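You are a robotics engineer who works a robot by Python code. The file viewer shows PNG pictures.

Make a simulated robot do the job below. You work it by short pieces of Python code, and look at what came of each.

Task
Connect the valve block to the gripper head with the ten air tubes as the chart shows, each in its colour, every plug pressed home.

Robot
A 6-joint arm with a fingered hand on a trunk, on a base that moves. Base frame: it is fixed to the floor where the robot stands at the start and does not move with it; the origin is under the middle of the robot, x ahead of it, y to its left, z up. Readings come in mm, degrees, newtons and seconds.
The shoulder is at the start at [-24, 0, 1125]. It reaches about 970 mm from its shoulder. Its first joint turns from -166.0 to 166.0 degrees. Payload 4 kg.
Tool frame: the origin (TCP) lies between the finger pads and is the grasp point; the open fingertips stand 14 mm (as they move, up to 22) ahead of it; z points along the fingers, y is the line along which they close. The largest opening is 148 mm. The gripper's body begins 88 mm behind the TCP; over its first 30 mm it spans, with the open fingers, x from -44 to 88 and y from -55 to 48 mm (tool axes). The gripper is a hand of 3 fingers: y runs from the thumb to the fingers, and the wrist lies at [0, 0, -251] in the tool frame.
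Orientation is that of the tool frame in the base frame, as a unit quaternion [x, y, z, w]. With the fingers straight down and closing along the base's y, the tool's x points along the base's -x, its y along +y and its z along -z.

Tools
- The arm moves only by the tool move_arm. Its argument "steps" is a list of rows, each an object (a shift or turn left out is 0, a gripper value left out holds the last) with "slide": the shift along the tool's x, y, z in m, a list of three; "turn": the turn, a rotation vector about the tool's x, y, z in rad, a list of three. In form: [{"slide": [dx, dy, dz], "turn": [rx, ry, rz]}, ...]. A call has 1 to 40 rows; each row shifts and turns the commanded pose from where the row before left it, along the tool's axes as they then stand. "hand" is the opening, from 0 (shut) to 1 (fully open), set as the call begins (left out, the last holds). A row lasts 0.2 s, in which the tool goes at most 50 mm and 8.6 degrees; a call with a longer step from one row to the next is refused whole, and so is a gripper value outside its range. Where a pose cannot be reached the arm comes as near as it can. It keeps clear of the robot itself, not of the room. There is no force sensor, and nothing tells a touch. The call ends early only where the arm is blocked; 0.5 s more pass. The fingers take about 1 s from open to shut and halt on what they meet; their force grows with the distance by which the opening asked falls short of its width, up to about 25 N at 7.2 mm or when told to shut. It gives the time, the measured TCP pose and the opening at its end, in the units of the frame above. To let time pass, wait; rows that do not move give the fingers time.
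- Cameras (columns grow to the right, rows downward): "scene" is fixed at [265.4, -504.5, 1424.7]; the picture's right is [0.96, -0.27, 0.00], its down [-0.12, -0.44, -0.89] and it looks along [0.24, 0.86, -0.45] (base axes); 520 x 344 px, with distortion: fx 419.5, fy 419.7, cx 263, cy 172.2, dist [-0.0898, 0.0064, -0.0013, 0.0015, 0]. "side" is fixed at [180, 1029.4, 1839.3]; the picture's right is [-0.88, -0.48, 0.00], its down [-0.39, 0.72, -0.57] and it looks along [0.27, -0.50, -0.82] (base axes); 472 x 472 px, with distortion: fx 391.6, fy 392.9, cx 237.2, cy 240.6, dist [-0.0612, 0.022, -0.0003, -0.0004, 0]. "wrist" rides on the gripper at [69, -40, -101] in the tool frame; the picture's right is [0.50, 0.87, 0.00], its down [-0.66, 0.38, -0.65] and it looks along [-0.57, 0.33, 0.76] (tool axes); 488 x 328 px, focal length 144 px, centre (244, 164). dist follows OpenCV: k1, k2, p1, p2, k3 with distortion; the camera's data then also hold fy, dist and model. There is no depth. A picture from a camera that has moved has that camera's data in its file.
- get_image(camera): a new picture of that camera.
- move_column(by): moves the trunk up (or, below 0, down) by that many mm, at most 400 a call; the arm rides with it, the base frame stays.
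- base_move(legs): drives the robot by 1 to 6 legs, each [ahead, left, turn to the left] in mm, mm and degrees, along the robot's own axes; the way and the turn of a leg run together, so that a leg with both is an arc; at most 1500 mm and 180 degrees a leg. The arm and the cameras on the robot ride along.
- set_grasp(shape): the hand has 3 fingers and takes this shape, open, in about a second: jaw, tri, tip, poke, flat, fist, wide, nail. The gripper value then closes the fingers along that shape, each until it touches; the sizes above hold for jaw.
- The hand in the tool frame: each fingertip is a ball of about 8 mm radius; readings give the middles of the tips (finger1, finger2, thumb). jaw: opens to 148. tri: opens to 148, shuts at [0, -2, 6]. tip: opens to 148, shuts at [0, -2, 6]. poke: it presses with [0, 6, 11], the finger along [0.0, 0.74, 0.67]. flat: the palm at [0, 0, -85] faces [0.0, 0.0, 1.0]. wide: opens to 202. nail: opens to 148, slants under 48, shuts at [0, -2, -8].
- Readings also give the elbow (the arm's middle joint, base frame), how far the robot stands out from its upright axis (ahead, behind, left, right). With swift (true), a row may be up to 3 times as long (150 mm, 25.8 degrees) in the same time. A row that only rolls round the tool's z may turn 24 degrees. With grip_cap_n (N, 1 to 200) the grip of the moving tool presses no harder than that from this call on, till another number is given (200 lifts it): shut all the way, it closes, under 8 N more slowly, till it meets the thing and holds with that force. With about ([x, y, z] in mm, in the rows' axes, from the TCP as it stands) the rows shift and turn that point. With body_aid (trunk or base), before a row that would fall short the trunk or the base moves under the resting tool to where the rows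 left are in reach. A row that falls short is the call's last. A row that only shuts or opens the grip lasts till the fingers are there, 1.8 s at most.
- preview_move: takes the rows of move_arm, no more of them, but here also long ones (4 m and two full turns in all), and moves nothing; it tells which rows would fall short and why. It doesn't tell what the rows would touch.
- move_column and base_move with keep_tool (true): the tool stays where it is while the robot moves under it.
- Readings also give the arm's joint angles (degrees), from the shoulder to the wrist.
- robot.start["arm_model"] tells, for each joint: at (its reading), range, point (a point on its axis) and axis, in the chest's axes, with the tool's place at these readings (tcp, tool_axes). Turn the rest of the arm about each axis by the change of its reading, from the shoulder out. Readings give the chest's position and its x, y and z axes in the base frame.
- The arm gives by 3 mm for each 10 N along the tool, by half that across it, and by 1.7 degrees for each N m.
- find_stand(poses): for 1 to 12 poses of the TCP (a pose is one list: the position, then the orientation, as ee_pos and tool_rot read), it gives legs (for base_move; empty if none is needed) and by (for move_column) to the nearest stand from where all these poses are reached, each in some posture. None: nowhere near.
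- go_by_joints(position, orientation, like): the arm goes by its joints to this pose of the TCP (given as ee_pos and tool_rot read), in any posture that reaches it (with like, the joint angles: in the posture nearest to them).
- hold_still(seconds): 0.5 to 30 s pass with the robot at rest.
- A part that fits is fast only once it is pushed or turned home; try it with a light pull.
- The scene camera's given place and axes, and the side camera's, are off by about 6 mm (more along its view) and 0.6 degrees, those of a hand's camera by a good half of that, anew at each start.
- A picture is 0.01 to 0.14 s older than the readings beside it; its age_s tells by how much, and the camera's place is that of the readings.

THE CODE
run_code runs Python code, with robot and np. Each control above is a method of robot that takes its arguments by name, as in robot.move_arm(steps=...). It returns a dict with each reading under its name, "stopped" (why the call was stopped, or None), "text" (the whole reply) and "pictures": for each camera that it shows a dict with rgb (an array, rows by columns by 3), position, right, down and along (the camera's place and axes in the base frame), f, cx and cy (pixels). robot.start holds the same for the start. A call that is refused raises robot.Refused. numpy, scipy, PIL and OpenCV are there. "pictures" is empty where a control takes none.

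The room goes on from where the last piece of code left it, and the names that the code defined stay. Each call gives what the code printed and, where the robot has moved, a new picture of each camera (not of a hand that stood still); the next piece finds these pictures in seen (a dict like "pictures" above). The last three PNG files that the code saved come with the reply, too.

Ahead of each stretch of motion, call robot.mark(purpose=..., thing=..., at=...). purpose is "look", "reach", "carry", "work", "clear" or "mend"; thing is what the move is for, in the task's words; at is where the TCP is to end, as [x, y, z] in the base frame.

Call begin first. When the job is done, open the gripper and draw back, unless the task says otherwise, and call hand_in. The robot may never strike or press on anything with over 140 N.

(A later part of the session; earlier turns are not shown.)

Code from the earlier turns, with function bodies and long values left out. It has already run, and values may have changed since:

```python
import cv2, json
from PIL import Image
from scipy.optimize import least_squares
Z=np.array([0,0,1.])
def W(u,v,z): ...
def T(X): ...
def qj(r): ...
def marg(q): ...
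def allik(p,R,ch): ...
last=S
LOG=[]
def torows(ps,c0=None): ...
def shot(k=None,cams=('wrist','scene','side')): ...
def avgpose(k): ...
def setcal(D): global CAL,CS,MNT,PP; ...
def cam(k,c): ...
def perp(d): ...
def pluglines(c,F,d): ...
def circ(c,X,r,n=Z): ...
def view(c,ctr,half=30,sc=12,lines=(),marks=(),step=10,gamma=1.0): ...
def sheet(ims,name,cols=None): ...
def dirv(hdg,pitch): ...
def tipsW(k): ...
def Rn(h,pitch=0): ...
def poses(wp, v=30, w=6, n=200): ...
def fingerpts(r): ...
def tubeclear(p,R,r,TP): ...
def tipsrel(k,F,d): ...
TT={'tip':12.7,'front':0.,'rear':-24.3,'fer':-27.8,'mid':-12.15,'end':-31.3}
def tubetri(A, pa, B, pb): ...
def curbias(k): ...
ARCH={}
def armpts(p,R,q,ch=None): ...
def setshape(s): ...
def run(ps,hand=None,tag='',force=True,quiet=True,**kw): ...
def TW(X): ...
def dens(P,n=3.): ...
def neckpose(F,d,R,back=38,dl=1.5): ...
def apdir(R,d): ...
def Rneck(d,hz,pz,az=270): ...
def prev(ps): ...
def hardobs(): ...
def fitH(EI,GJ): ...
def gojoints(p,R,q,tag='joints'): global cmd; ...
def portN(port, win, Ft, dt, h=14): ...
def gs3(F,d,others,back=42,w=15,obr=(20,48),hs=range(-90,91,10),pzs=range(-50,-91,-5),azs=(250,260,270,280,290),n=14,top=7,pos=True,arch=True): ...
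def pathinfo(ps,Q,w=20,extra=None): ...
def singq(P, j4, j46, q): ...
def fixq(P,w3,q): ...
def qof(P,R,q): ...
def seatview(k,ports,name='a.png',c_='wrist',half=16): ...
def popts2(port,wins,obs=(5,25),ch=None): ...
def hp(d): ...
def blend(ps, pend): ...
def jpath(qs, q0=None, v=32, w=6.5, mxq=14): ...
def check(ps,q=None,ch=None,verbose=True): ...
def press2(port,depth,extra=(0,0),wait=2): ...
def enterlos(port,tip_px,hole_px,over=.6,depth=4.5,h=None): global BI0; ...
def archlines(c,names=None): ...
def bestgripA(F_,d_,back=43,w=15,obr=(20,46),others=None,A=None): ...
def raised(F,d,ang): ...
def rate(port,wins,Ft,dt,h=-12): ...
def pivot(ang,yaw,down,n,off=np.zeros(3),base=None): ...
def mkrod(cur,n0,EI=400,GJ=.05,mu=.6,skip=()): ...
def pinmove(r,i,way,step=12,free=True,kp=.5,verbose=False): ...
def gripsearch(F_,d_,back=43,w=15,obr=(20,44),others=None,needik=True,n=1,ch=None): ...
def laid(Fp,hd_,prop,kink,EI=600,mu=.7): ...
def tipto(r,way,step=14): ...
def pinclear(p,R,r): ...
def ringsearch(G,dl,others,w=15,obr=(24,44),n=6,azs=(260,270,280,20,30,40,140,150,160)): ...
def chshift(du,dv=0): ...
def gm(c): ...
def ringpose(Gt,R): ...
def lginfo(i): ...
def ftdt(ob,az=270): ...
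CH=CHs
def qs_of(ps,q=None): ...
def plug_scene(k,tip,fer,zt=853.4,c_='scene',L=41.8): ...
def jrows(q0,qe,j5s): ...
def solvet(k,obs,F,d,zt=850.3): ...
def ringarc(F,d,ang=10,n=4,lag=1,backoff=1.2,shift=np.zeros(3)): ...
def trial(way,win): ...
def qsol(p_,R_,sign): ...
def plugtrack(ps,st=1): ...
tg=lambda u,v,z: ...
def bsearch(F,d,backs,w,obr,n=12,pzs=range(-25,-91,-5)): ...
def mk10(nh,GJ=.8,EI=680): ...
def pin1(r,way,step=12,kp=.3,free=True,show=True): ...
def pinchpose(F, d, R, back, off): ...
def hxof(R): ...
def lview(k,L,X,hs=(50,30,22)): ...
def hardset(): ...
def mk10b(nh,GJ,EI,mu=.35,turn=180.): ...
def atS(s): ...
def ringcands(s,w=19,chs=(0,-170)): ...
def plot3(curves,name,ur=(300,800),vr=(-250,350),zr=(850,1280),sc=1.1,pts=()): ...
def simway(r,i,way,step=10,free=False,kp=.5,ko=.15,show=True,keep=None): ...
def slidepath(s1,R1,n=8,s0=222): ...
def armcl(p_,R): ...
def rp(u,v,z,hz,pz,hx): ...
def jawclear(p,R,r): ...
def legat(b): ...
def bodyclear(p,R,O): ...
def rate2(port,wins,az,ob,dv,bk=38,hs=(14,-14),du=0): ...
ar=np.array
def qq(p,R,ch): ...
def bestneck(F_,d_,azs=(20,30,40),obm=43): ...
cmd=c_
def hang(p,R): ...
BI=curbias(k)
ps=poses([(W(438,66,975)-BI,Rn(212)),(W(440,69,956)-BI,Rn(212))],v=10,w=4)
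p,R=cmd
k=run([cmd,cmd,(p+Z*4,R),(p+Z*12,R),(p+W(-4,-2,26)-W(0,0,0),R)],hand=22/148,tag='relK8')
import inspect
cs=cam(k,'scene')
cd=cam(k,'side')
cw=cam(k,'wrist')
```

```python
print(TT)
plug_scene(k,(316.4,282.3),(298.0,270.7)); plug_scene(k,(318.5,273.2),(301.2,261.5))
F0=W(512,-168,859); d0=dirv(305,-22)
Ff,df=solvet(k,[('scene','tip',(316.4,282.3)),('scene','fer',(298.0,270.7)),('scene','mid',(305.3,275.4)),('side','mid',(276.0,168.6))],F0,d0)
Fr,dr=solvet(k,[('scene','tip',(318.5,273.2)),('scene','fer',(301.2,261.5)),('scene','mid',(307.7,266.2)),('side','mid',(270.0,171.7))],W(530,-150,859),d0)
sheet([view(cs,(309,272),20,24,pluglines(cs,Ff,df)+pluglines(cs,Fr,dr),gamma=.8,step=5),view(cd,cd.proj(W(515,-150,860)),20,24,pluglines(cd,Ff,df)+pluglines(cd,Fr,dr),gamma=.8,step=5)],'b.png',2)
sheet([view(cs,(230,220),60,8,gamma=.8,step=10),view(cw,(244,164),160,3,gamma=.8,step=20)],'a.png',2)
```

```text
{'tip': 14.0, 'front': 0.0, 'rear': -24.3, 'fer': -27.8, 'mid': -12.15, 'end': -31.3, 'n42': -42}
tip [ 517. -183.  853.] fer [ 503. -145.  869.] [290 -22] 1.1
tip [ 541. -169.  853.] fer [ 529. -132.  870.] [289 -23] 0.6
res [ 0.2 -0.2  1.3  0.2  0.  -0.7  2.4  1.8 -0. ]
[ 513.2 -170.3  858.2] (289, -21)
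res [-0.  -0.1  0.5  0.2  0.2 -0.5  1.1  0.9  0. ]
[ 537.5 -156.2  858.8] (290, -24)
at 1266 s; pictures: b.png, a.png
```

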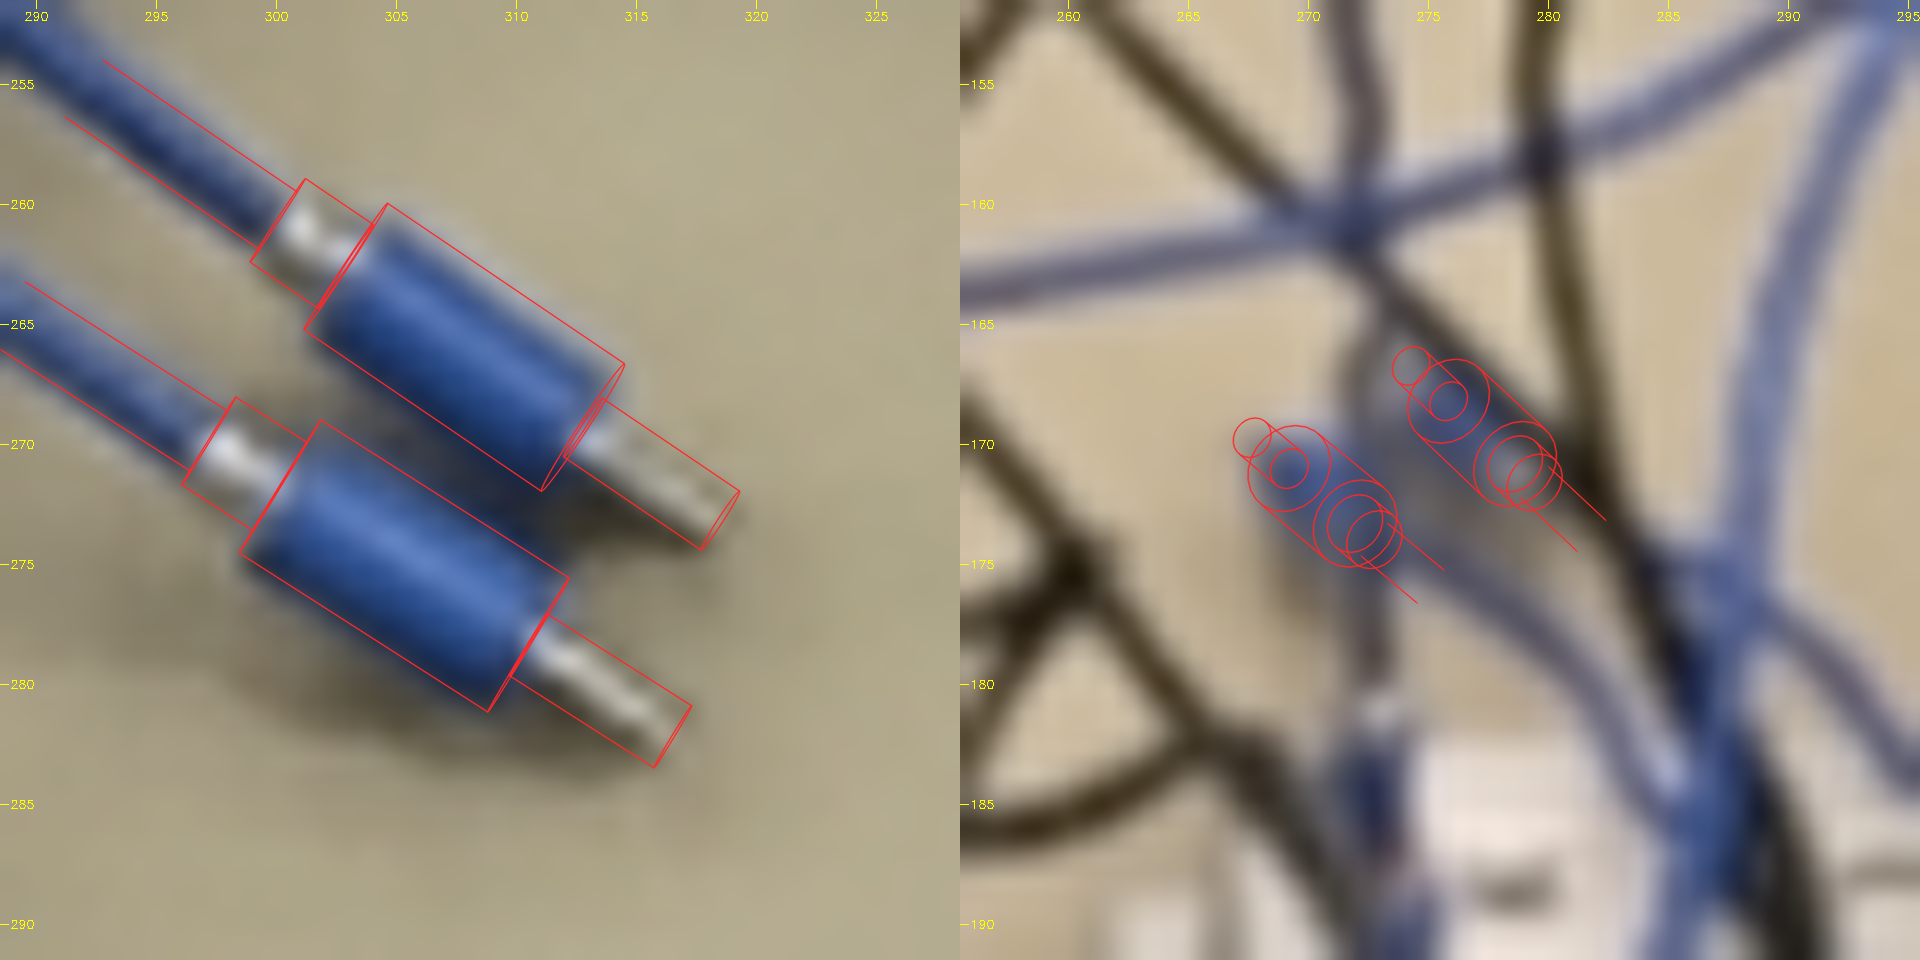

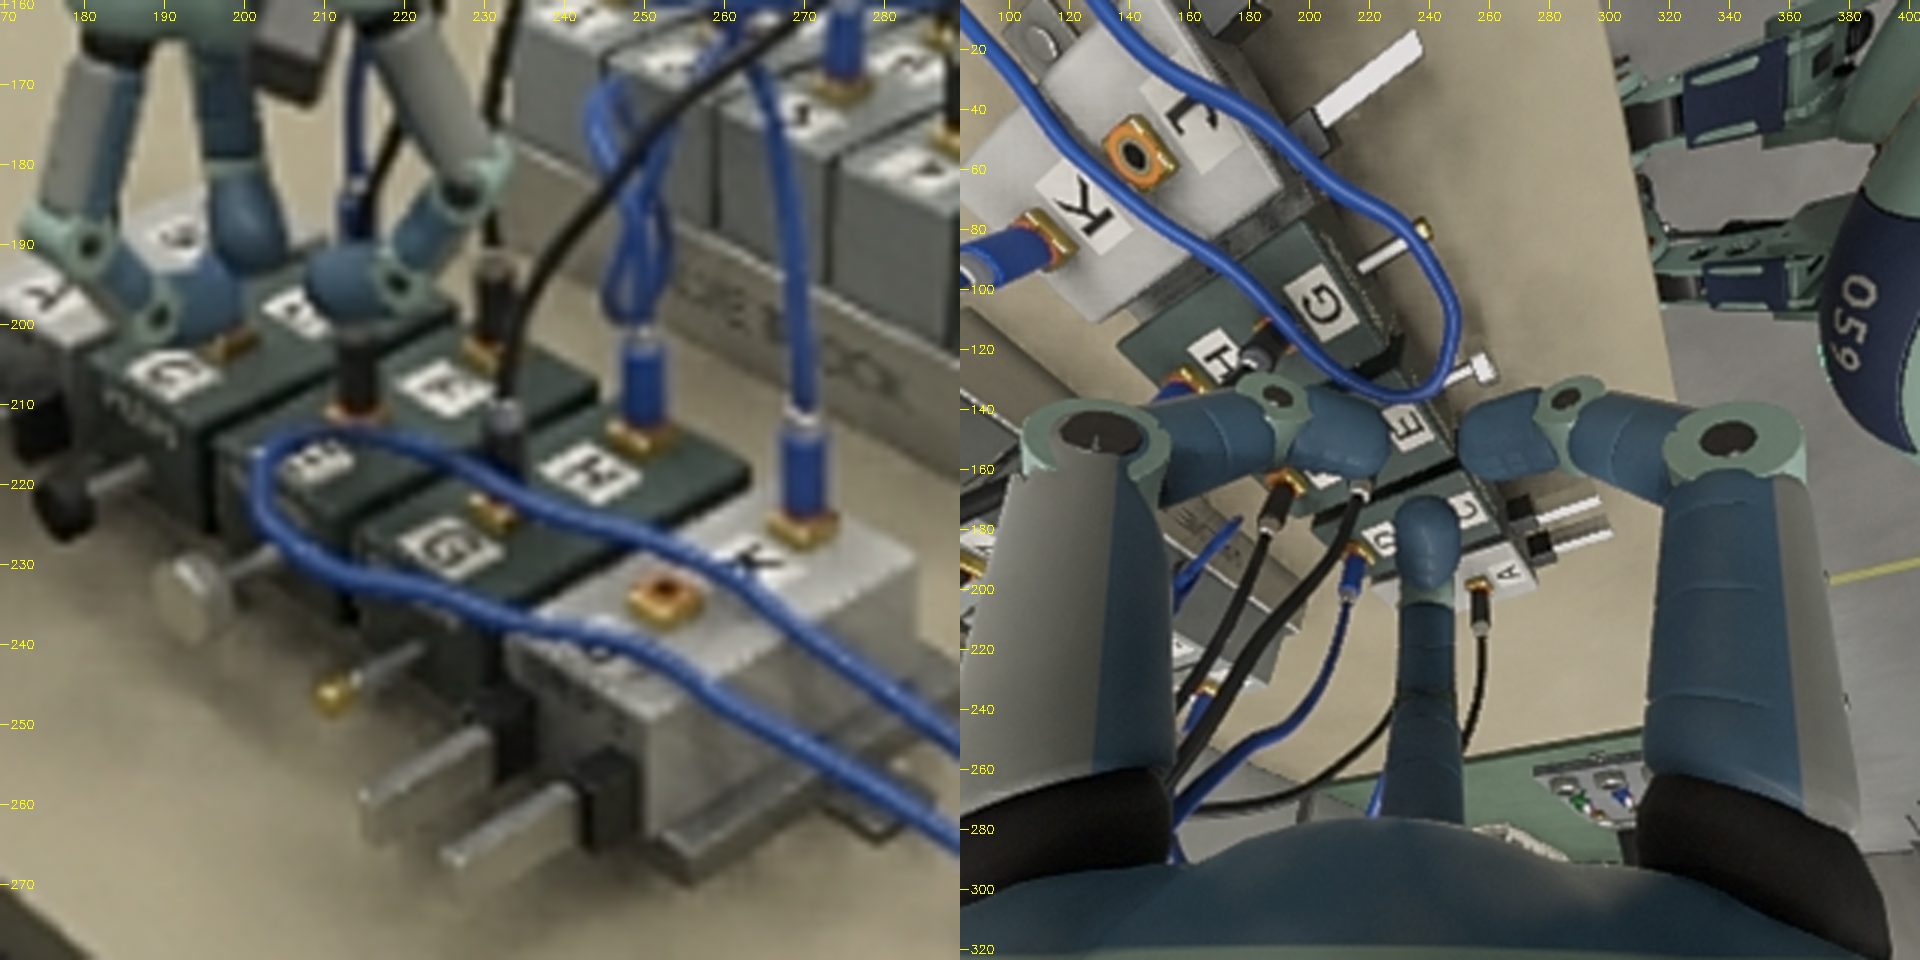

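```python
Lr=tubetri(cs,[(295,257),(285,249.5),(275,241.5),(265,233.5),(257,229),(248,225.5),(238,223),(230,220),(220,215.5),(211,214),(205,215),(202,220)],cw,[(84,4),(98,25),(110,43),(125,59),(145,73),(165,86),(180,98),(193,115),(207,129),(222,136),(236,136),(245,127),(249,112)])
Lf=tubetri(cs,[(202,220),(205,227),(212,231.5),(222,233.5),(232,237),(242,239),(251,241.5),(260,247.5),(270,253)],cw,[(245,127),(249,112),(246,97),(238,82),(224,72),(208,64),(196,54),(180,39),(160,29),(146,20),(129,0)])
RL=TW(dens(np.vstack([T(Fr+14*dr),T(Fr-31*dr),T(Lr[3:8])]),4))
res=[]
for az in (20,30,40):
  for dh in range(-40,51,10):
    for pz in range(-45,-76,-5):
        ob=np.degrees(np.arccos(df@dirv(289+dh,pz)))
        if not 24<=ob<=42: continue
        R=Rneck(df,289+dh,pz,az); p,_=neckpose(Ff,df,R,back=42.5,dl=.8); c=jawclear(p,R,15.7); t=tubeclear(p,R,15.7,RL)
        qs=[q.round().astype(int).tolist() for q in allik(p,R,CH) if marg(q).min()>0]
        res.append((round(min(c[0],t,7)-max(0,ob-35)*.15-abs(az-30)*.05,1),c,round(float(t),1),289+dh,pz,az,round(ob),qs))
res.sort(key=lambda x:-x[0])
for x in res[:25]: print(x)
```

```text
(295, 257) [570. -80. 830.] 7.4
(285, 249.5) [525. -89. 881.] 4.7
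(275, 241.5) [506. -78. 905.] 1.5
(265, 233.5) [506. -49. 911.] 0.2
(257, 229) [500. -31. 917.] 0.5
(248, 225.5) [489. -15. 923.] 0.1
(238, 223) [479.   6. 924.] 0.2
(230, 220) [481.  34. 918.] 0.2
(220, 215.5) [472.  58. 923.] 0.1
(211, 214) [456.  69. 929.] 0.2
(205, 215) [441.  70. 932.] 0.1
(202, 220) [420.  53. 937.] 0.4
(202, 220) [421.  54. 936.] 0.4
(205, 227) [418.  41. 926.] 0.3
(212, 231.5) [421.  22. 923.] 0.2
(222, 233.5) [433.   5. 920.] 0.3
(232, 237) [444. -14. 916.] 0.3
(242, 239) [455. -33. 914.] 0.1
(251, 241.5) [465. -49. 911.] 0.3
(260, 247.5) [475. -65. 900.] 3.2
(270, 253) [495. -75. 880.] 14.2
(np.float64(3.1), (4.4, 7), 4.6, 329, -45, 20, 40, [[50, 33, 136, 154, 42, -32], [50, 33, 136, -26, -42, 148]])
(np.float64(2.5), (4.0, 7), 3.3, 329, -45, 30, 40, [[50, 33, 136, 154, 42, -42], [50, 33, 136, -26, -42, 138]])
(np.float64(2.4), (4.0, 7), 2.9, 319, -45, 20, 34, [[44, 33, 137, -9, -41, 134]])
(np.float64(0.8), (3.9, 7), 2.1, 329, -45, 40, 40, [[50, 33, 136, 154, 42, -52], [50, 33, 136, -26, -42, 128]])
(np.float64(0.7), (4.0, 7), 0.7, 319, -45, 30, 34, [[44, 33, 137, -9, -41, 124]])
(np.float64(0.5), (5.0, 7), 1.3, 319, -50, 20, 37, [[44, 31, 135, -12, -32, 131]])
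(np.float64(-1.1), (5.1, 7), -0.8, 319, -50, 30, 37, [[44, 31, 135, -12, -32, 121]])
(np.float64(-1.3), (6.1, 7), 0.1, 319, -55, 20, 40, [[44, 29, 132, 164, 23, -49], [44, 29, 132, -16, -23, 131]])
(np.float64(-1.5), (4.2, 7), -1.0, 309, -45, 20, 29, [[39, 32, 137, 9, -39, 117]])
(np.float64(-2.4), (4.3, 7), -1.9, 319, -45, 40, 34, [[44, 33, 137, -9, -41, 114]])
(np.float64(-2.7), (6.4, 7), -1.9, 319, -55, 30, 40, [[44, 29, 132, 164, 23, -59], [44, 29, 132, -16, -23, 121]])
(np.float64(-2.9), (5.4, 7), -2.4, 309, -50, 20, 33, [[40, 30, 134, 8, -30, 111]])
(np.float64(-3.8), (5.6, 7), -3.0, 319, -50, 40, 37, [[44, 31, 135, -12, -32, 111]])
(np.float64(-4.2), (6.6, 7), -3.4, 309, -55, 20, 37, [[40, 29, 132, 6, -21, 108]])
(np.float64(-4.5), (4.7, 7), -4.5, 309, -45, 30, 29, [[39, 32, 137, 9, -39, 107]])
(np.float64(-4.9), (6.9, 7), -3.6, 319, -55, 40, 40, [[44, 29, 132, 164, 23, -69], [44, 29, 132, -16, -23, 111]])
(np.float64(-5.3), (7.8, 7), -3.9, 309, -60, 20, 41, [[41, 28, 128, 4, -12, 106]])
(np.float64(-5.5), (6.0, 7), -5.5, 309, -50, 30, 33, [[40, 30, 134, 8, -30, 101]])
(np.float64(-5.8), (-5.5, 4), -3.4, 269, -55, 30, 37, [[29, 32, 120, -83, 27, 168], [29, 32, 120, 97, -27, -12]])
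(np.float64(-6.0), (-1.4, 4), -5.2, 269, -55, 20, 37, [[29, 32, 120, 97, -27, -2]])
(np.float64(-6.0), (-4.5, 4), -5.5, 279, -50, 20, 30, [[28, 32, 126, -110, 29, -150], [28, 32, 126, 70, -29, 30]])
(np.float64(-6.0), (-2.0, 4), -6.0, 279, -55, 30, 35, [[31, 31, 124, -101, 23, -168], [31, 31, 124, 79, -23, 12]])
(np.float64(-6.2), (7.2, 7), -5.9, 309, -55, 30, 37, [[40, 29, 132, 6, -21, 98]])
(np.float64(-6.7), (-5.4, 9), -3.0, 259, -55, 20, 41, [[27, 34, 116, -68, 33, 160], [27, 34, 116, 112, -33, -20]])
(np.float64(-7.0), (8.4, 7), -6.0, 309, -60, 30, 41, [[41, 28, 128, 4, -12, 96]])
at 1266 s; pictures: none, as the robot has not moved
```

```python
FL=TW(dens(np.vstack([T(Ff-70*df),[470,-58,906],T(Lf[6::-1])]),4))
for hz,pz,az in [(329,-45,20),(329,-45,25),(324,-45,22),(324,-42,25),(324,-42,30),(327,-43,25),(319,-42,25),(319,-40,30),(324,-40,30)]:
    R=Rneck(df,hz,pz,az); p,_=neckpose(Ff,df,R,back=42.5,dl=.8); ob=np.degrees(np.arccos(df@R[:,2])); a=apdir(R,df)
    print(hz,pz,az,'ob',round(ob),jawclear(p,R,15.7),'rear',[round(float(tubeclear(p+a*t,R,15.7,RL)),1) for t in (0,8,16,24)],'front',round(float(tubeclear(p,R,15.7,FL)),1),[q.round().astype(int).tolist() for q in allik(p,R,CH) if marg(q).min()>0])
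R=Rneck(df,327,-43,25); p,_=neckpose(Ff,df,R,back=42.5,dl=.8)
for az_ in (30,150,270): print(az_,T(p+R@ar([15.7*np.cos(np.radians(az_)),15.7*np.sin(np.radians(az_)),6])).round(1))
print('cam',T(p+R@ar([69,-40,-101])).round(), 'apdir',T(apdir(R,df)).round(2))
rate2('8',range(215,300,10),25,30,0)
```

```text
329 -45 20 ob 40 (4.4, 7) rear [4.6, 11.1, 17.7, 24.5] front 8.7 [[50, 33, 136, 154, 42, -32], [50, 33, 136, -26, -42, 148]]
329 -45 25 ob 40 (4.1, 7) rear [3.9, 10.2, 16.9, 23.6] front 10.1 [[50, 33, 136, 154, 42, -37], [50, 33, 136, -26, -42, 143]]
324 -45 22 ob 37 (4.1, 7) rear [3.6, 9.7, 16.1, 22.6] front 9.6 [[47, 33, 137, 163, 41, -41], [47, 33, 137, -17, -41, 139]]
324 -42 25 ob 36 (3.5, 7) rear [4.1, 10.2, 16.6, 23.1] front 10.5 [[47, 34, 138, 164, 47, -41], [47, 34, 138, -16, -47, 139]]
324 -42 30 ob 36 (3.4, 7) rear [3.3, 9.4, 15.7, 22.2] front 11.7 [[47, 34, 138, 164, 47, -46], [47, 34, 138, -16, -47, 134]]
327 -43 25 ob 38 (3.8, 7) rear [4.2, 10.5, 17.0, 23.7] front 10.3 [[49, 34, 137, 159, 45, -38], [49, 34, 137, -21, -45, 141]]
319 -42 25 ob 33 (3.4, 7) rear [2.9, 9.0, 15.1, 21.3] front 10.2 [[44, 34, 138, -8, -46, 132]]
319 -40 30 ob 32 (2.5, 7) rear [2.6, 8.8, 14.9, 21.1] front 8.2 [[44, 35, 139, -7, -50, 129]]
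324 -40 30 ob 35 (2.6, 7) rear [3.9, 10.0, 16.4, 22.9] front 11.8 [[47, 36, 139, -15, -51, 135]]
30 [ 494.6 -147.9  877.2]
150 [ 493.1 -125.1  862.6]
270 [ 512.4 -127.8  881.5]
cam [ 470. -134. 1004.] apdir [-0.59  0.04  0.8 ]
   215 no reach
   225 ({}, (19.3, '8'), 'chart', 81, [7, 58, 37, -22, 96, 14])
   235 ({'2F': -2}, (17.6, 'plug6'), 'chart', 89, [6, 52, 48, -25, 88, 9])
   245 ({'2F': -15, '6B': 2}, (11.0, 'plug6'), 'chart', 95, [5, 48, 57, -28, 80, 3])
   255 ({'2F': -12, '6B': -6}, (4.7, 'plug6'), 'chart', 95, [5, 44, 66, -30, 72, -3])
   265 ({'2F': -4, '6B': -14, '7E': 5, '3A': -7}, (-0.6, 'plug6'), 'chart', 94, [4, 40, 73, -33, 64, -8])
   275 ({'6B': -21, '3A': -14, '2F': 4, '7E': 3}, (-2.6, 'plug6'), 'chart', 93, [5, 36, 79, -35, 57, -15])
   285 ({'2F': -5, '6B': -27, '3A': 0, '7E': 5}, (0.1, 'plug6'), 'chart', 93, [5, 33, 85, -37, 49, -21])
   295 ({'2F': -14, '6B': -29, '5K': 7}, (5.5, 'plug6'), 'chart', 93, [6, 31, 90, -39, 42, -29])
at 1266 s; pictures: none, as the robot has not moved
```

```python
BI=curbias(k); q0=qj(last)
Rg=Rneck(df,329,-45,22); pg,_=neckpose(Ff,df,Rg,back=42.5,dl=.8); ag=apdir(Rg,df)
def q_for(p,R,like):
    qs=[q for q in allik(p,R,CH) if marg(q).min()>0]; return min(qs,key=lambda q:np.abs(q-ar(like)).sum())
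qg=q_for(pg,Rg,[50,33,136,154,42,-32])
ppre=pg+W(-25,-30,105); qpre=q_for(ppre,Rg,qg); print(qg.round(),qpre.round(),T(ppre))
p1,R1=rp(400,-10,1005,0,-90,190); q1=q_for(p1+BI,R1,q0); print(q1.round())
p2,R2=rp(430,-130,1010,30,-70,70); q2=q_for(p2+BI,R2,[45,10,130,80,30,-90]); print(q2.round())
ps,Q=jpath([q1,q2,qpre],v=40,w=8,mxq=16)
pathinfo(ps,Q,22,extra=FL); print(Q[::2].round().astype(int).tolist()); prev(ps)
print('open clear',[ (n,round(float(tubeclear(ppre,Rg,82,v)))) for n,v in list(ARCH.items())+[('FL',FL),('RL',RL)]], jawclear(ppre,Rg,82))
```

```text
[ 50.  33. 136. 154.  42. -34.] [ 58.  17. 135. 128.  30. -12.] [ 471.39 -161.44  983.02]
[  43.    2.  129.    8.   43. -148.]
[ 63.  18. 112.  34.  53. -65.]
rows 37 hard [52, 64, 79, 91, 103, 110, 113, 114, 115, 117, 119, 120, 118, 116, 115, 114, 114, 115, 115, 114, 115, 118, 115, 113, 113, 114, 117, 120, 123, 125, 127, 128, 121, 113, 103, 95, 86]
tubes [23, 29, 40, 44, 42, 43, 49, 58, 71, 85, 98, 102, 98, 95, 92, 91, 90, 90, 88, 84, 74, 69, 69, 72, 72, 70, 70, 73, 77, 82, 85, 89, 90, 90, 90, 90, 85]
tcp [[426, 42, 991], [402, -3, 1008], [395, -32, 1021], [391, -56, 1027], [390, -76, 1028], [390, -93, 1026], [394, -109, 1021], [400, -121, 1016], [412, -130, 1013], [433, -131, 1018], [460, -130, 1025], [483, -132, 1031], [503, -138, 1035], [515, -145, 1037], [520, -154, 1034], [516, -162, 1027], [506, -166, 1016], [490, -167, 1000], [471, -162, 983]]
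[[32, 3, 132, 6, 39, -153], [41, 2, 130, 7, 42, -149], [46, 3, 127, 9, 45, -142], [51, 4, 124, 11, 47, -132], [54, 7, 121, 14, 49, -122], [57, 9, 119, 17, 50, -111], [59, 12, 116, 20, 51, -99], [61, 15, 114, 24, 52, -86], [62, 17, 112, 29, 53, -74], [63, 18, 112, 36, 53, -62], [63, 18, 113, 45, 52, -52], [62, 18, 114, 55, 50, -44], [62, 18, 117, 66, 48, -37], [62, 18, 119, 77, 45, -30], [61, 17, 122, 88, 42, -25], [60, 17, 125, 99, 39, -21], [60, 17, 129, 109, 36, -17], [59, 17, 132, 119, 33, -14], [58, 17, 135, 128, 30, -12]]
preview: every row is in reach | fingertips at the last pose, as now bent (base frame): [[486.0, 71.0, 993.0], [471.0, 94.0, 976.0], [493.0, 101.0, 999.0]]
open clear [('5K', 95), ('4H', 163), ('2F', 204), ('7E', 179), ('9D', 91), ('6B', 187), ('3A', 280), ('1C', 256), ('10G', 97), ('FL', 50), ('RL', 77)] (51.8, 4)
at 1266 s; pictures: scene, wrist, side
```

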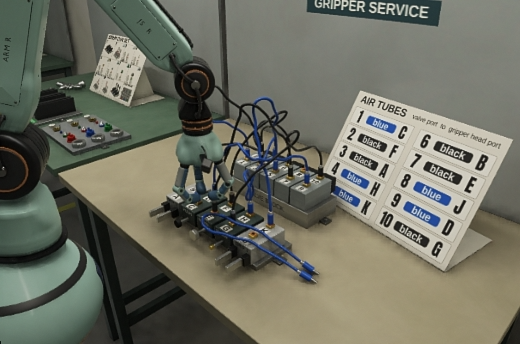

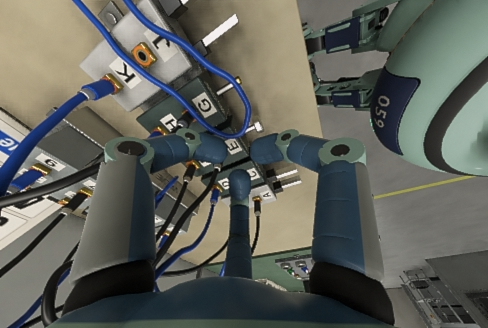

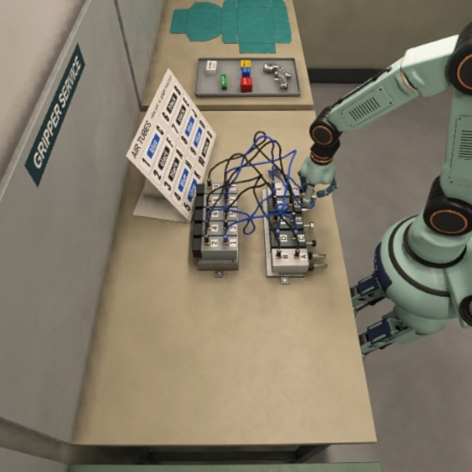

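```python
ppre=pg+W(-22,-15,100); qpre=q_for(ppre,Rg,qg); print(qpre.round(),T(ppre),jawclear(ppre,Rg,82),[round(float(tubeclear(ppre,Rg,82,v))) for v in (FL,RL,ARCH['5K'],ARCH['9D'])])
qm=ar([57,9,126,55,45,-75.])
ps,Q=jpath([q1,qm,qpre],v=44,w=8.2,mxq=17)
pathinfo(ps,Q,22,extra=FL); print(Q[::2].round().astype(int).tolist()); prev(ps)
```

```text
[ 56.  16. 137. 133.  30. -15.] [ 474.39 -146.44  978.02] (36.7, 4) [38, 68, 79, 79]
rows 36 hard [54, 65, 81, 91, 96, 101, 104, 104, 104, 103, 103, 102, 98, 95, 94, 94, 94, 90, 88, 85, 81, 78, 77, 78, 79, 81, 83, 86, 88, 91, 94, 94, 88, 82, 77, 72]
tubes [22, 29, 41, 45, 45, 43, 42, 43, 45, 49, 53, 59, 64, 51, 37, 24, 13, 6, 9, 20, 33, 35, 30, 25, 22, 24, 28, 33, 40, 46, 53, 60, 66, 70, 75, 73]
tcp [[426, 39, 992], [402, -5, 1009], [395, -25, 1016], [395, -34, 1018], [400, -40, 1019], [409, -43, 1019], [422, -46, 1020], [438, -50, 1022], [455, -54, 1025], [477, -58, 1029], [496, -65, 1033], [511, -75, 1035], [519, -88, 1033], [522, -102, 1029], [518, -116, 1021], [510, -128, 1011], [497, -139, 998], [481, -145, 984]]
[[33, 3, 132, 6, 39, -153], [41, 2, 130, 7, 43, -149], [46, 2, 129, 10, 43, -141], [49, 3, 128, 15, 44, -133], [51, 4, 127, 20, 44, -124], [53, 5, 127, 26, 45, -114], [55, 6, 126, 33, 45, -104], [56, 7, 126, 40, 45, -93], [57, 8, 126, 48, 45, -83], [57, 9, 126, 57, 45, -73], [57, 10, 126, 66, 44, -64], [57, 11, 127, 75, 43, -55], [57, 12, 128, 85, 42, -47], [57, 13, 130, 94, 40, -40], [57, 14, 132, 104, 38, -33], [56, 15, 133, 113, 36, -27], [56, 15, 135, 121, 33, -22], [56, 16, 137, 130, 31, -17]]
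preview: every row is in reach | fingertips at the last pose, as now bent (base frame): [[482.0, 85.0, 988.0], [467.0, 109.0, 971.0], [489.0, 116.0, 994.0]]
at 1266 s; pictures: scene, wrist, side
```

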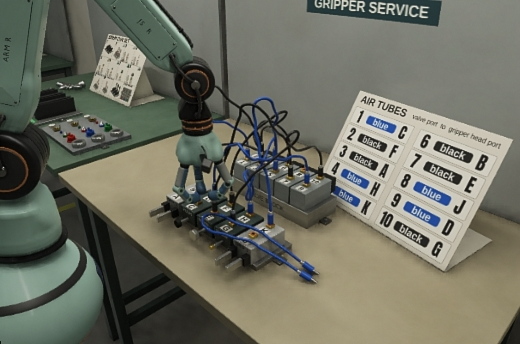

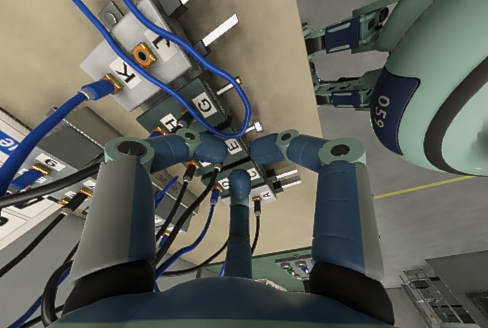

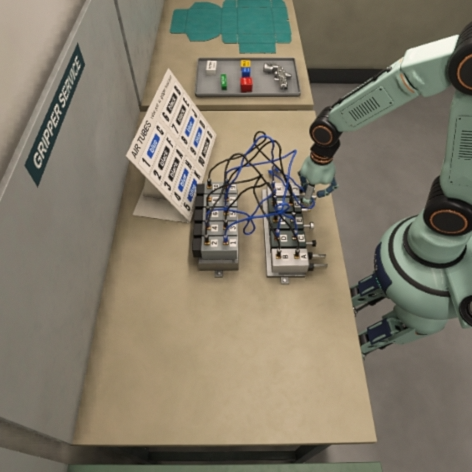

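View /tmp

```text
4.0K	/tmp
```

View /

```text
3.4G	/
644K	/bin
4.0K	/bin/[
4.0K	/bin/arch
4.0K	/bin/awk
4.0K	/bin/b2sum
4.0K	/bin/base32
4.0K	/bin/base64
4.0K	/bin/basename
4.0K	/bin/basenc
4.0K	/bin/bash
4.0K	/bin/bashbug
4.0K	/bin/cat
4.0K	/bin/chcon
4.0K	/bin/chgrp
4.0K	/bin/chmod
4.0K	/bin/chown
4.0K	/bin/chroot
4.0K	/bin/cksum
4.0K	/bin/cmp
4.0K	/bin/comm
4.0K	/bin/convert
4.0K	/bin/coreutils
4.0K	/bin/cp
4.0K	/bin/csplit
4.0K	/bin/cut
4.0K	/bin/date
4.0K	/bin/dd
4.0K	/bin/df
4.0K	/bin/diff
4.0K	/bin/diff3
4.0K	/bin/dir
4.0K	/bin/dircolors
4.0K	/bin/dirname
4.0K	/bin/du
4.0K	/bin/echo
4.0K	/bin/egrep
4.0K	/bin/env
4.0K	/bin/expand
4.0K	/bin/expr
4.0K	/bin/factor
4.0K	/bin/false
4.0K	/bin/fgrep
4.0K	/bin/find
4.0K	/bin/fmt
4.0K	/bin/fold
4.0K	/bin/free
4.0K	/bin/gawk
4.0K	/bin/grep
4.0K	/bin/groups
4.0K	/bin/gunzip
4.0K	/bin/gzexe
4.0K	/bin/gzip
4.0K	/bin/head
4.0K	/bin/hostid
4.0K	/bin/hugetop
4.0K	/bin/id
4.0K	/bin/install
4.0K	/bin/join
4.0K	/bin/kill
4.0K	/bin/less
4.0K	/bin/lesskey
4.0K	/bin/link
4.0K	/bin/ln
4.0K	/bin/logname
4.0K	/bin/ls
4.0K	/bin/md5sum
4.0K	/bin/mkdir
4.0K	/bin/mkfifo
4.0K	/bin/mknod
4.0K	/bin/mktemp
4.0K	/bin/mv
4.0K	/bin/nice
4.0K	/bin/nl
4.0K	/bin/nohup
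4.0K	/bin/nproc
4.0K	/bin/numfmt
4.0K	/bin/od
4.0K	/bin/paste
4.0K	/bin/pathchk
4.0K	/bin/pgrep
4.0K	/bin/pidof
4.0K	/bin/pidwait
4.0K	/bin/pinky
4.0K	/bin/pkill
4.0K	/bin/pmap
4.0K	/bin/pr
4.0K	/bin/printenv
4.0K	/bin/printf
4.0K	/bin/ps
4.0K	/bin/ptx
4.0K	/bin/pwd
4.0K	/bin/pwdx
4.0K	/bin/python
4.0K	/bin/python3
4.0K	/bin/readlink
4.0K	/bin/realpath
4.0K	/bin/rm
4.0K	/bin/rmdir
4.0K	/bin/runcon
4.0K	/bin/sdiff
4.0K	/bin/sed
4.0K	/bin/seq
4.0K	/bin/sh
4.0K	/bin/sha1sum
4.0K	/bin/sha224sum
4.0K	/bin/sha256sum
4.0K	/bin/sha384sum
4.0K	/bin/sha512sum
4.0K	/bin/shred
4.0K	/bin/shuf
4.0K	/bin/slabtop
4.0K	/bin/sleep
4.0K	/bin/sort
4.0K	/bin/split
4.0K	/bin/stat
4.0K	/bin/stdbuf
4.0K	/bin/stty
4.0K	/bin/sum
4.0K	/bin/sync
4.0K	/bin/sysctl
4.0K	/bin/tac
4.0K	/bin/tail
4.0K	/bin/tar
4.0K	/bin/tee
4.0K	/bin/test
4.0K	/bin/timeout
4.0K	/bin/tload
4.0K	/bin/top
4.0K	/bin/touch
4.0K	/bin/tr
4.0K	/bin/true
4.0K	/bin/truncate
4.0K	/bin/tsort
4.0K	/bin/tty
4.0K	/bin/uname
4.0K	/bin/uncompress
4.0K	/bin/unexpand
4.0K	/bin/uniq
4.0K	/bin/unlink
4.0K	/bin/uptime
4.0K	/bin/users
4.0K	/bin/vdir
4.0K	/bin/vmstat
4.0K	/bin/w
4.0K	/bin/watch
4.0K	/bin/wc
4.0K	/bin/which
4.0K	/bin/who
4.0K	/bin/whoami
4.0K	/bin/xargs
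4.0K	/bin/yes
4.0K	/bin/zcat
4.0K	/bin/zcmp
4.0K	/bin/zdiff
4.0K	/bin/zegrep
4.0K	/bin/zfgrep
4.0K	/bin/zforce
4.0K	/bin/zgrep
4.0K	/bin/zless
4.0K	/bin/zmore
4.0K	/bin/znew
4.0K	/container_info.json
0	/dev
0	/dev/btrfs-control
0	/dev/console
0	/dev/cpu_dma_latency
0	/dev/fd
0	/dev/full
0	/dev/fuse
0	/dev/hwrng
0	/dev/kmsg
0	/dev/kvm
0	/dev/loop-control
0	/dev/loop0
0	/dev/loop1
0	/dev/loop2
0	/dev/loop3
0	/dev/loop4
0	/dev/loop5
0	/dev/loop6
0	/dev/loop7
0	/dev/net
0	/dev/null
0	/dev/ptmx
0	/dev/pts
0	/dev/random
0	/dev/shm
0	/dev/stderr
0	/dev/stdin
0	/dev/stdout
0	/dev/tty
0	/dev/tty0
0	/dev/tty1
0	/dev/tty10
0	/dev/tty11
0	/dev/tty12
0	/dev/tty13
0	/dev/tty14
0	/dev/tty15
0	/dev/tty16
0	/dev/tty17
0	/dev/tty18
0	/dev/tty19
0	/dev/tty2
0	/dev/tty20
0	/dev/tty21
0	/dev/tty22
0	/dev/tty23
0	/dev/tty24
0	/dev/tty25
0	/dev/tty26
0	/dev/tty27
0	/dev/tty28
0	/dev/tty29
0	/dev/tty3
0	/dev/tty30
0	/dev/tty31
0	/dev/tty32
0	/dev/tty33
0	/dev/tty34
0	/dev/tty35
0	/dev/tty36
0	/dev/tty37
0	/dev/tty38
0	/dev/tty39
0	/dev/tty4
0	/dev/tty40
0	/dev/tty41
0	/dev/tty42
0	/dev/tty43
0	/dev/tty44
0	/dev/tty45
0	/dev/tty46
0	/dev/tty47
0	/dev/tty48
0	/dev/tty49
0	/dev/tty5
0	/dev/tty50
0	/dev/tty51
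0	/dev/tty52
0	/dev/tty53
0	/dev/tty54
0	/dev/tty55
0	/dev/tty56
0	/dev/tty57
0	/dev/tty58
0	/dev/tty59
0	/dev/tty6
0	/dev/tty60
0	/dev/tty61
0	/dev/tty62
0	/dev/tty63
0	/dev/tty7
0	/dev/tty8
0	/dev/tty9
0	/dev/ttyS0
0	/dev/urandom
0	/dev/userfaultfd
0	/dev/vcs
0	/dev/vcs1
0	/dev/vcsa
0	/dev/vcsa1
0	/dev/vcsu
0	/dev/vcsu1
0	/dev/vda
0	/dev/vdb
0	/dev/vga_arbiter
0	/dev/vsock
0	/dev/zero
0	/dev/zram0
524K	/etc
4.0K	/etc/group
4.0K	/etc/hostname
4.0K	/etc/hosts
4.0K	/etc/ld-nix.so.preload
4.0K	/etc/ld.so.preload
4.0K	/etc/nsswitch.conf
4.0K	/etc/passwd
4.0K	/etc/profile.d
4.0K	/etc/protocols
4.0K	/etc/resolv.conf
4.0K	/etc/services
476K	/etc/ssl
12K	/home
4.0K	/home/agent
4.0K	/home/setup
4.0K	/include
44K	/include/gawkapi.h
32K	/lib
4.0K	/lib/bash
4.0K	/lib/gawk
4.0K	/lib/libguard.so
4.0K	/lib/libproc2.la
4.0K	/lib/libproc2.so
4.0K	/lib/libproc2.so.1
4.0K	/lib/libproc2.so.1.0.2
8.0K	/lib64
4.0K	/lib64/ld-linux-x86-64.so.2
28K	/libexec
4.0K	/libexec/awk
4.0K	/libexec/coreutils
4.0K	/libexec/frcode
4.0K	/libexec/less-osc8-open
4.0K	/libexec/lessecho
4.0K	/libexec/rmt
12K	/lost+found
337M	/mnt
337M	/mnt/sandboxing
1.2G	/nix
4.0K	/old_root
136M	/opt
0	/proc
4.0K	/root
4.0K	/sbin
36K	/sbin/free
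40K	/sbin/hugetop
32K	/sbin/kill
56K	/sbin/pgrep
28K	/sbin/pidof
56K	/sbin/pidwait
56K	/sbin/pkill
44K	/sbin/pmap
180K	/sbin/ps
24K	/sbin/pwdx
36K	/sbin/slabtop
36K	/sbin/sysctl
28K	/sbin/tload
172K	/sbin/top
24K	/sbin/uptime
48K	/sbin/vmstat
40K	/sbin/w
56K	/sbin/watch
1.8M	/share
4.0K	/share/awk
1.5M	/share/locale
308K	/share/man
0	/sys
0	/sys/block
0	/sys/bus
0	/sys/class
0	/sys/dev
0	/sys/devices
0	/sys/firmware
0	/sys/fs
0	/sys/kernel
0	/sys/module
0	/sys/power
4.0K	/tmp
24K	/usr
4.0K	/usr/bin
16K	/usr/local
8.0K	/var
4.0K	/var/tmp
1.8G	/workdir
4.0K	/workdir/pics
1.8G	/workdir/runs
```

```python
import os, traceback, itertools
from scipy.special import erf
def minclear(ps,Q,w=20,extra=None):
    O=np.vstack(list(ARCH.values())+([extra] if extra is not None else [])); o=[]
    for (p_,R_),q in zip(ps,Q):
        A=armpts(p_+BI,R_,q); o.append(min(tubeclear(p_+BI,R_,8+w/2,O),(np.linalg.norm(A[:,None,:3]-O[None],axis=2).min(1)-A[:,3]-3).min()))
    return np.array(o)
def fl(p): return [float(x) for x in p]
try:
    best=None
    for j1,j2,j3 in itertools.product((60,64),(10,15),(118,126,132)):
        ps,Q=jpath([q1,ar([j1,j2,j3,45,46,-75.]),qpre],v=44,w=8.2,mxq=17); c=minclear(ps,Q,22,FL)[3:].min(); Ln=np.linalg.norm(np.diff([p for p,R in ps],axis=0),axis=1).sum()
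        if c>=30 and len(ps)<=40 and 'every row is in reach' in robot.preview_move(steps=torows(ps))['text'] and (best is None or Ln<best[0]): best=(Ln,c,ps,(j1,j2,j3))
    if best is None: ps,Q=jpath([q1,q2,qpre],v=44,w=8.2,mxq=17); best=(0,0,ps,'first')
    print('path',round(best[0]),round(best[1]),best[3])
    robot.mark(purpose='reach',thing='front plug of the blue tube 8-J',at=fl(pg))
    k=run(best[2],tag='pre8'); print(last['stopped'],qj(last).round())
    if last['stopped'] is None and np.abs(qj(last)-qpre).max()<12:
        setshape('jaw'); k=shot(); BI=curbias(k)
        p0=cmd[0].copy(); ph=pg+ag*24-BI
        k=run([(p0+(ph-p0)*t,Rg) for t in (0,.03,.1,.22,.4,.6,.78,.92,1)],hand=15.7/148,tag='hover8',grip_cap_n=14); BI=curbias(k); print(last['stopped'],qj(last).round(),'BI',T(BI).round(1)); tipsrel(k,Ff,df)
except Exception: traceback.print_exc()

# ---------- automatic fit of a blue plug ----------
def hullsd(P,X):
    h=cv2.convexHull(P.astype(np.float32),returnPoints=False).ravel(); Vv=P[h]; E=np.roll(Vv,-1,0)-Vv; L=np.linalg.norm(E,axis=1); ok=L>1e-4; Vv,E,L=Vv[ok],E[ok],L[ok]
    N=np.stack([E[:,1],-E[:,0]],1)/L[:,None]
    if ((Vv.mean(0)-Vv)*N).sum(1).mean()>0: N=-N
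    return (X@N.T-(Vv*N).sum(1)).max(1)
def cylpts(F,d,t0,t1,r,n=28):
    a=np.cross(d,[.83,.47,.3]); a/=np.linalg.norm(a); b=np.cross(d,a); th=np.arange(n)*2*np.pi/n; c=r*(np.outer(np.cos(th),a)+np.outer(np.sin(th),b)); return np.vstack([F+d*t0+c,F+d*t1+c])
def handmask(k,cc,X,F,pad=1.):
    p,R=avgpose(k); tw=tipsW(k); r=np.linalg.norm(tw-tw.mean(0),axis=1).mean(); H=fingerpts(r)[:-2]; S=np.vstack([np.c_[p+H[:,:3]@R.T,H[:,3]],np.c_[tw,[8.5]*3]]); m=np.zeros(len(X),bool)
    v=F-cc.p; D=np.linalg.norm(v); v=v/D; e=np.cross(v,Z); e/=np.linalg.norm(e)
    for s in S:
        dep=(s[:3]-cc.p)@v
        if dep<35 or dep>D+5: continue
        c=cc.proj(s[:3]); rr=np.linalg.norm(cc.proj(s[:3]+e*s[3])-c); m|=np.linalg.norm(X-c,axis=1)<rr+pad
    return m
def blu(cc): I=cc.rgb.astype(float); return I[...,2]-I[...,1]
def coarse(k,Fs,ds,cams):
    sc=np.zeros(len(Fs))
    for c_ in cams:
        cc=cam(k,c_); Bm=np.clip((blu(cc)-25)/25,0,1); lat=np.cross(ds,Fs-cc.p); lat/=np.linalg.norm(lat,axis=1)[:,None]
        for t,s,w in [(t,s,1.) for t in (-19,-13,-7,-2) for s in (-4,0,4)]+[(t,s,-.8) for t in (-17,-10,-3) for s in (-10,10)]+[(10,s,-1.5) for s in (-3,0,3)]:
            px=cc.proj(Fs+ds*t+lat*s); x=np.clip(px[:,0].round().astype(int),0,Bm.shape[1]-1); y=np.clip(px[:,1].round().astype(int),0,Bm.shape[0]-1); sc+=w*Bm[y,x]
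    i=sc.argmax(); return Fs[i],ds[i],sc[i]
def bluefit(k,F,d,prior,cams=('wrist','scene'),it=3):
    info=[]
    for _ in range(it):
        a,b=perp(d); data=[]
        for c_ in cams:
            cc=cam(k,c_); P=cc.proj(cylpts(F,d,-24.3,0,6.5)); Bm=blu(cc); lo=np.clip(np.floor(P.min(0)-4),0,None).astype(int); hi=np.minimum(np.ceil(P.max(0)+4),[Bm.shape[1]-1,Bm.shape[0]-1]).astype(int)
            if (hi-lo).min()<4 or (hi-lo).max()>150: continue
            X=np.stack(np.meshgrid(np.arange(lo[0],hi[0]+1),np.arange(lo[1],hi[1]+1)),-1).reshape(-1,2).astype(float)
            m=(hullsd(P,X)<3)&~handmask(k,cc,X,F,1. if c_=='wrist' else .6)&(hullsd(cc.proj(cylpts(F,d,-60,-24.3,4.2)),X)>(.8 if c_=='wrist' else .2))
            X=X[m]
            if len(X)>25: data.append((c_,cc,X,Bm[X[:,1].astype(int),X[:,0].astype(int)]))
        def Fd(x):
            dd=d+a*x[3]/20+b*x[4]/20; return F+x[:3],dd/np.linalg.norm(dd)
        def f(x,rep=False):
            F_,d_=Fd(x); r=[]
            for c_,cc,X,y in data:
                al=.5*(1-erf(hullsd(cc.proj(cylpts(F_,d_,-24.3,0,6.5)),X)/(.75*1.414)))
                c0=cc.proj(F_-12*d_); lat=np.cross(d_,F_-cc.p); lat/=np.linalg.norm(lat); e=cc.proj(F_-12*d_+6.5*lat)-c0; s=np.clip((X-c0)@e/(e@e),-1,1)
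                A=np.stack([al,al*s,al*(s*s-.33),1-al],1); A2=np.vstack([A,np.diag([.3,.5,2.,1.])]); co=np.linalg.lstsq(A2,np.r_[y,.3*70,0,2*-20,0],rcond=None)[0]; e_=(A@co-y)
                if rep: info.append((c_,len(X),co.round().astype(int).tolist(),round(float(e_.std()),1)))
                e_=e_/14; r+=list(np.sign(e_)*np.sqrt(2*(np.sqrt(1+e_**2)-1)+1e-12))
            return np.r_[r,prior(F_,d_),x*.02]
        def J(x): f0=f(x); return np.stack([(f(x+np.eye(5)[i]*.08)-f(x-np.eye(5)[i]*.08))/.16 for i in range(5)],1)
        s_=least_squares(f,np.zeros(5),jac=J,max_nfev=12); info.clear(); f(s_.x,True); F,d=Fd(s_.x)
    return F,d,info
def fitheld(k,d0,span=24,F0=None,cams=('wrist','scene')):
    G=tipsW(k).mean(0); sc=0
    if F0 is None:
        a,b=perp(d0); g=np.tan(np.radians(np.arange(-span,span+1,3))); ds=ar([d0+a*x+b*y for x in g for y in g]); ds/=np.linalg.norm(ds,axis=1)[:,None]; bs=np.arange(30,51,2.5)
        F0,d0,sc=coarse(k,np.vstack([G+ds*b_ for b_ in bs]),np.vstack([ds]*len(bs)),cams)
    def prior(F_,d_): q=G-F_; return np.r_[(q-(q@d_)*d_)/1.2,(-(q@d_)-37)/8]
    F_,d_,info=bluefit(k,F0,d0,prior,cams); return F_,d_,round(float((F_-G)@d_),1),round(float(sc),1),info
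def fitlying(k,F0,d0,cams=('wrist','scene')):
    def prior(F_,d_):
        c=np.sqrt(1-d_[2]**2); low=min((F_+14*d_)[2]-3*c,F_[2]-6.5*c); return np.r_[(low-850.3)/.7,(d_-d0)/.06,(F_-F0)/4]
    return bluefit(k,F0,d0,prior,cams,4)
def tagof(i):
    e=LOG[i]; return e['tag'] if 'tag' in e else next((v for v in e.values() if isinstance(v,str)),'?')
print(os.getcwd(),list(LOG[-1].keys()))
try:
    cw=cam(k,'wrist'); cs=cam(k,'scene'); Fa,da,info=fitlying(k,Ff,df); print('auto',T(Fa).round(1),hp(da),info)
    tp=[(circ(cw,t,1),(0,255,0)) for t in tipsW(k)]
    sheet([view(cw,cw.proj(Ff-25*df),40,12,pluglines(cw,Ff,df)+[(l if not isinstance(l,tuple) else l[0],(255,255,0)) for l in pluglines(cw,Fa,da)]+tp,gamma=.8,step=5),view(cw,cw.proj(Ff-25*df),40,12,gamma=.8,step=5)],'hover.png',2)
except Exception: traceback.print_exc()
try:
    with open('src.txt','w') as o:
        for n in 'rec _run0 torows curbias avgpose tipsW cam hv pluglines circ hardclear hp hxof perp resample blend armpts Rn'.split():
            try: o.write(inspect.getsource(globals()[n])+'\n')
            except Exception as e: o.write(n+' ?\n')
    tags=[str(tagof(i)) for i in range(len(LOG))]; i9=[i for i,t in enumerate(tags) if t=='in9']; i0=max(0,(i9[0] if i9 else len(LOG)-300)-25); names=list(PP)
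    with open('log.txt','w') as o:
        for i in range(i0,len(LOG)):
            try:
                tw=tipsW(i); G=tw.mean(0); n=min(names,key=lambda n:np.linalg.norm(PP[n]+38*Z-G)); p,R=avgpose(i); near=np.linalg.norm(PP[n]+38*Z-G)<45
                o.write('%d %s r%.1f z%s hx%.0f '%(i,tags[i],np.linalg.norm(tw-G,axis=1).mean(),hp(R[:,2]),hxof(R))+(('%s tips%s cmd%s b%s'%(n,T(G-PP[n]).round(1).tolist(),T(LOG[i]['cmd'][0]+6*R[:,2]-PP[n]).round(1).tolist(),T(curbias(i)).round(1).tolist())) if near else str(T(G).round().astype(int).tolist())).replace(', ',',')+'\n')
            except Exception as e: o.write('%d %s ! %s\n'%(i,tags[i],e))
    ins=[(i,t) for i,t in enumerate(tags) if t in ('in9','inD','in1','inC')]; print(ins); ims=[]
    for i,t in ins:
        for j in (i-1,i):
            try:
                F_,d_,bk,sc,info=fitheld(j,-Z); print(j,tags[j],'tip',T(F_+14*d_-PP[t[2:]]).round(1),hp(d_),bk,sc,info); c1=cam(j,'wrist'); c2=cam(j,'scene')
                ims.append(np.vstack([view(c1,c1.proj(F_-2*d_),20,11,pluglines(c1,F_,d_)+[(circ(c1,PP[t[2:]],3.2),(0,255,255))],gamma=.8,step=10),view(c2,c2.proj(F_-2*d_),11,20,pluglines(c2,F_,d_),gamma=.8,step=10)]))
            except Exception as e: print(j,'!',repr(e))
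    iD=[i for i,t in ins if t=='inD'][0]; fr=[i for i in range(i0,iD+1) if 'scene' in LOG[i]['pics']]
    for n in range(0,len(fr),20):
        t_=[]
        for i in fr[n:n+20]:
            im=cv2.resize(cam(i,'scene').rgb[60:330,150:420].copy(),(390,390),interpolation=cv2.INTER_CUBIC); cv2.putText(im,'%d %s'%(i,tags[i]),(4,16),0,.55,(255,0,0),2); t_.append(im)
        sheet(t_,'hist%d.png'%(n//20),5)
    print('hist sheets',-(-len(fr)//20))
    if len(ims)>8: sheet(ims[8:16],'fit2.png',4)
    sheet(ims[:8],'fit1.png',4)
except Exception: traceback.print_exc()
try: Image.open('hover.png').save('a.png')
except Exception: pass
```

```text
path 305 48 (64, 10, 126)
Traceback (most recent call last):
  File "code991", line 17, in <module>
    k=run(best[2],tag='pre8'); print(last['stopped'],qj(last).round())
  File "code184", line 3, in run
    k=_run0(ps,hand=hand,tag=tag,force=force,quiet=quiet,**kw); shot(k); return k
  File "code113", line 10, in run
    r=robot.move_arm(**args); cmd=(seg[-1][0].copy(),seg[-1][1].copy()); k=rec(r,tag)
  File "solution.py", line 22, in answered
Refused: row 13 steps farther than a row can; nothing moved
/workdir/runs/start0 ['tag', 'r', 'cmd', 'pics']
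auto [ 514.6 -170.3  857.9] (290, -20) [('scene', 212, [57, -1, -24, -7], 11.4)]
[(324, 'in9'), (355, 'inD'), (468, 'inC'), (491, 'in1'), (505, 'in1')]
323 align9 tip [-2.3  0.2  4.7] (188, -87) 43.4 11.5 [('wrist', 516, [40, -7, -5, -10], 6.1), ('scene', 166, [28, 11, -16, -8], 8.3)]
324 in9 tip [-1.9 -0.4 -0.2] (199, -86) 41.2 9.7 [('wrist', 505, [38, -9, -6, -10], 5.5), ('scene', 163, [29, 14, -14, -7], 7.2)]
354 alignD tip [-1.5  1.3  1.3] (189, -86) 41.7 4.1 [('wrist', 451, [30, -1, -5, -6], 6.8), ('scene', 157, [20, -11, -14, -14], 7.0)]
355 inD tip [-0.9 -2.3 -4.5] (215, -87) 42.5 2.0 [('wrist', 449, [26, 0, -4, -6], 5.8), ('scene', 157, [9, -18, -10, -16], 6.6)]
467 alignC tip [ 0.1 -0.8  2.4] (292, -88) 46.2 9.0 [('wrist', 508, [37, 5, -16, -7], 7.8), ('scene', 162, [27, -1, -17, -8], 5.2)]
468 inC tip [-0.2 -1.9 -4.1] (273, -86) 45.2 7.8 [('wrist', 494, [34, 3, -10, -9], 8.1), ('scene', 163, [31, -1, -13, -10], 6.6)]
490 align1 tip [ 5.3 -0.6 11.5] (323, -86) 54.9 2.4 [('wrist', 362, [25, -1, -13, -15], 11.5), ('scene', 142, [7, -23, -20, -1], 15.2)]
491 in1 tip [ 7.7 -1.2  7.6] (325, -84) 50.8 2.8 [('wrist', 385, [22, -5, -11, -18], 15.1), ('scene', 143, [-4, -35, -15, 1], 16.7)]
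504 align1 tip [ 0.8 -2.9  1.2] (318, -81) 44.9 6.6 [('wrist', 300, [36, 17, -15, -10], 9.4), ('scene', 142, [11, -7, -15, -8], 10.7)]
505 in1 tip [ 1.2 -2.  -3.8] (322, -83) 42.7 7.8 [('wrist', 307, [37, 16, -17, -8], 8.6), ('scene', 136, [15, -12, -20, -7], 11.4)]
hist sheets 3
at 1266 s; pictures: scene, wrist, side, fit2.png, fit1.png, a.png
```

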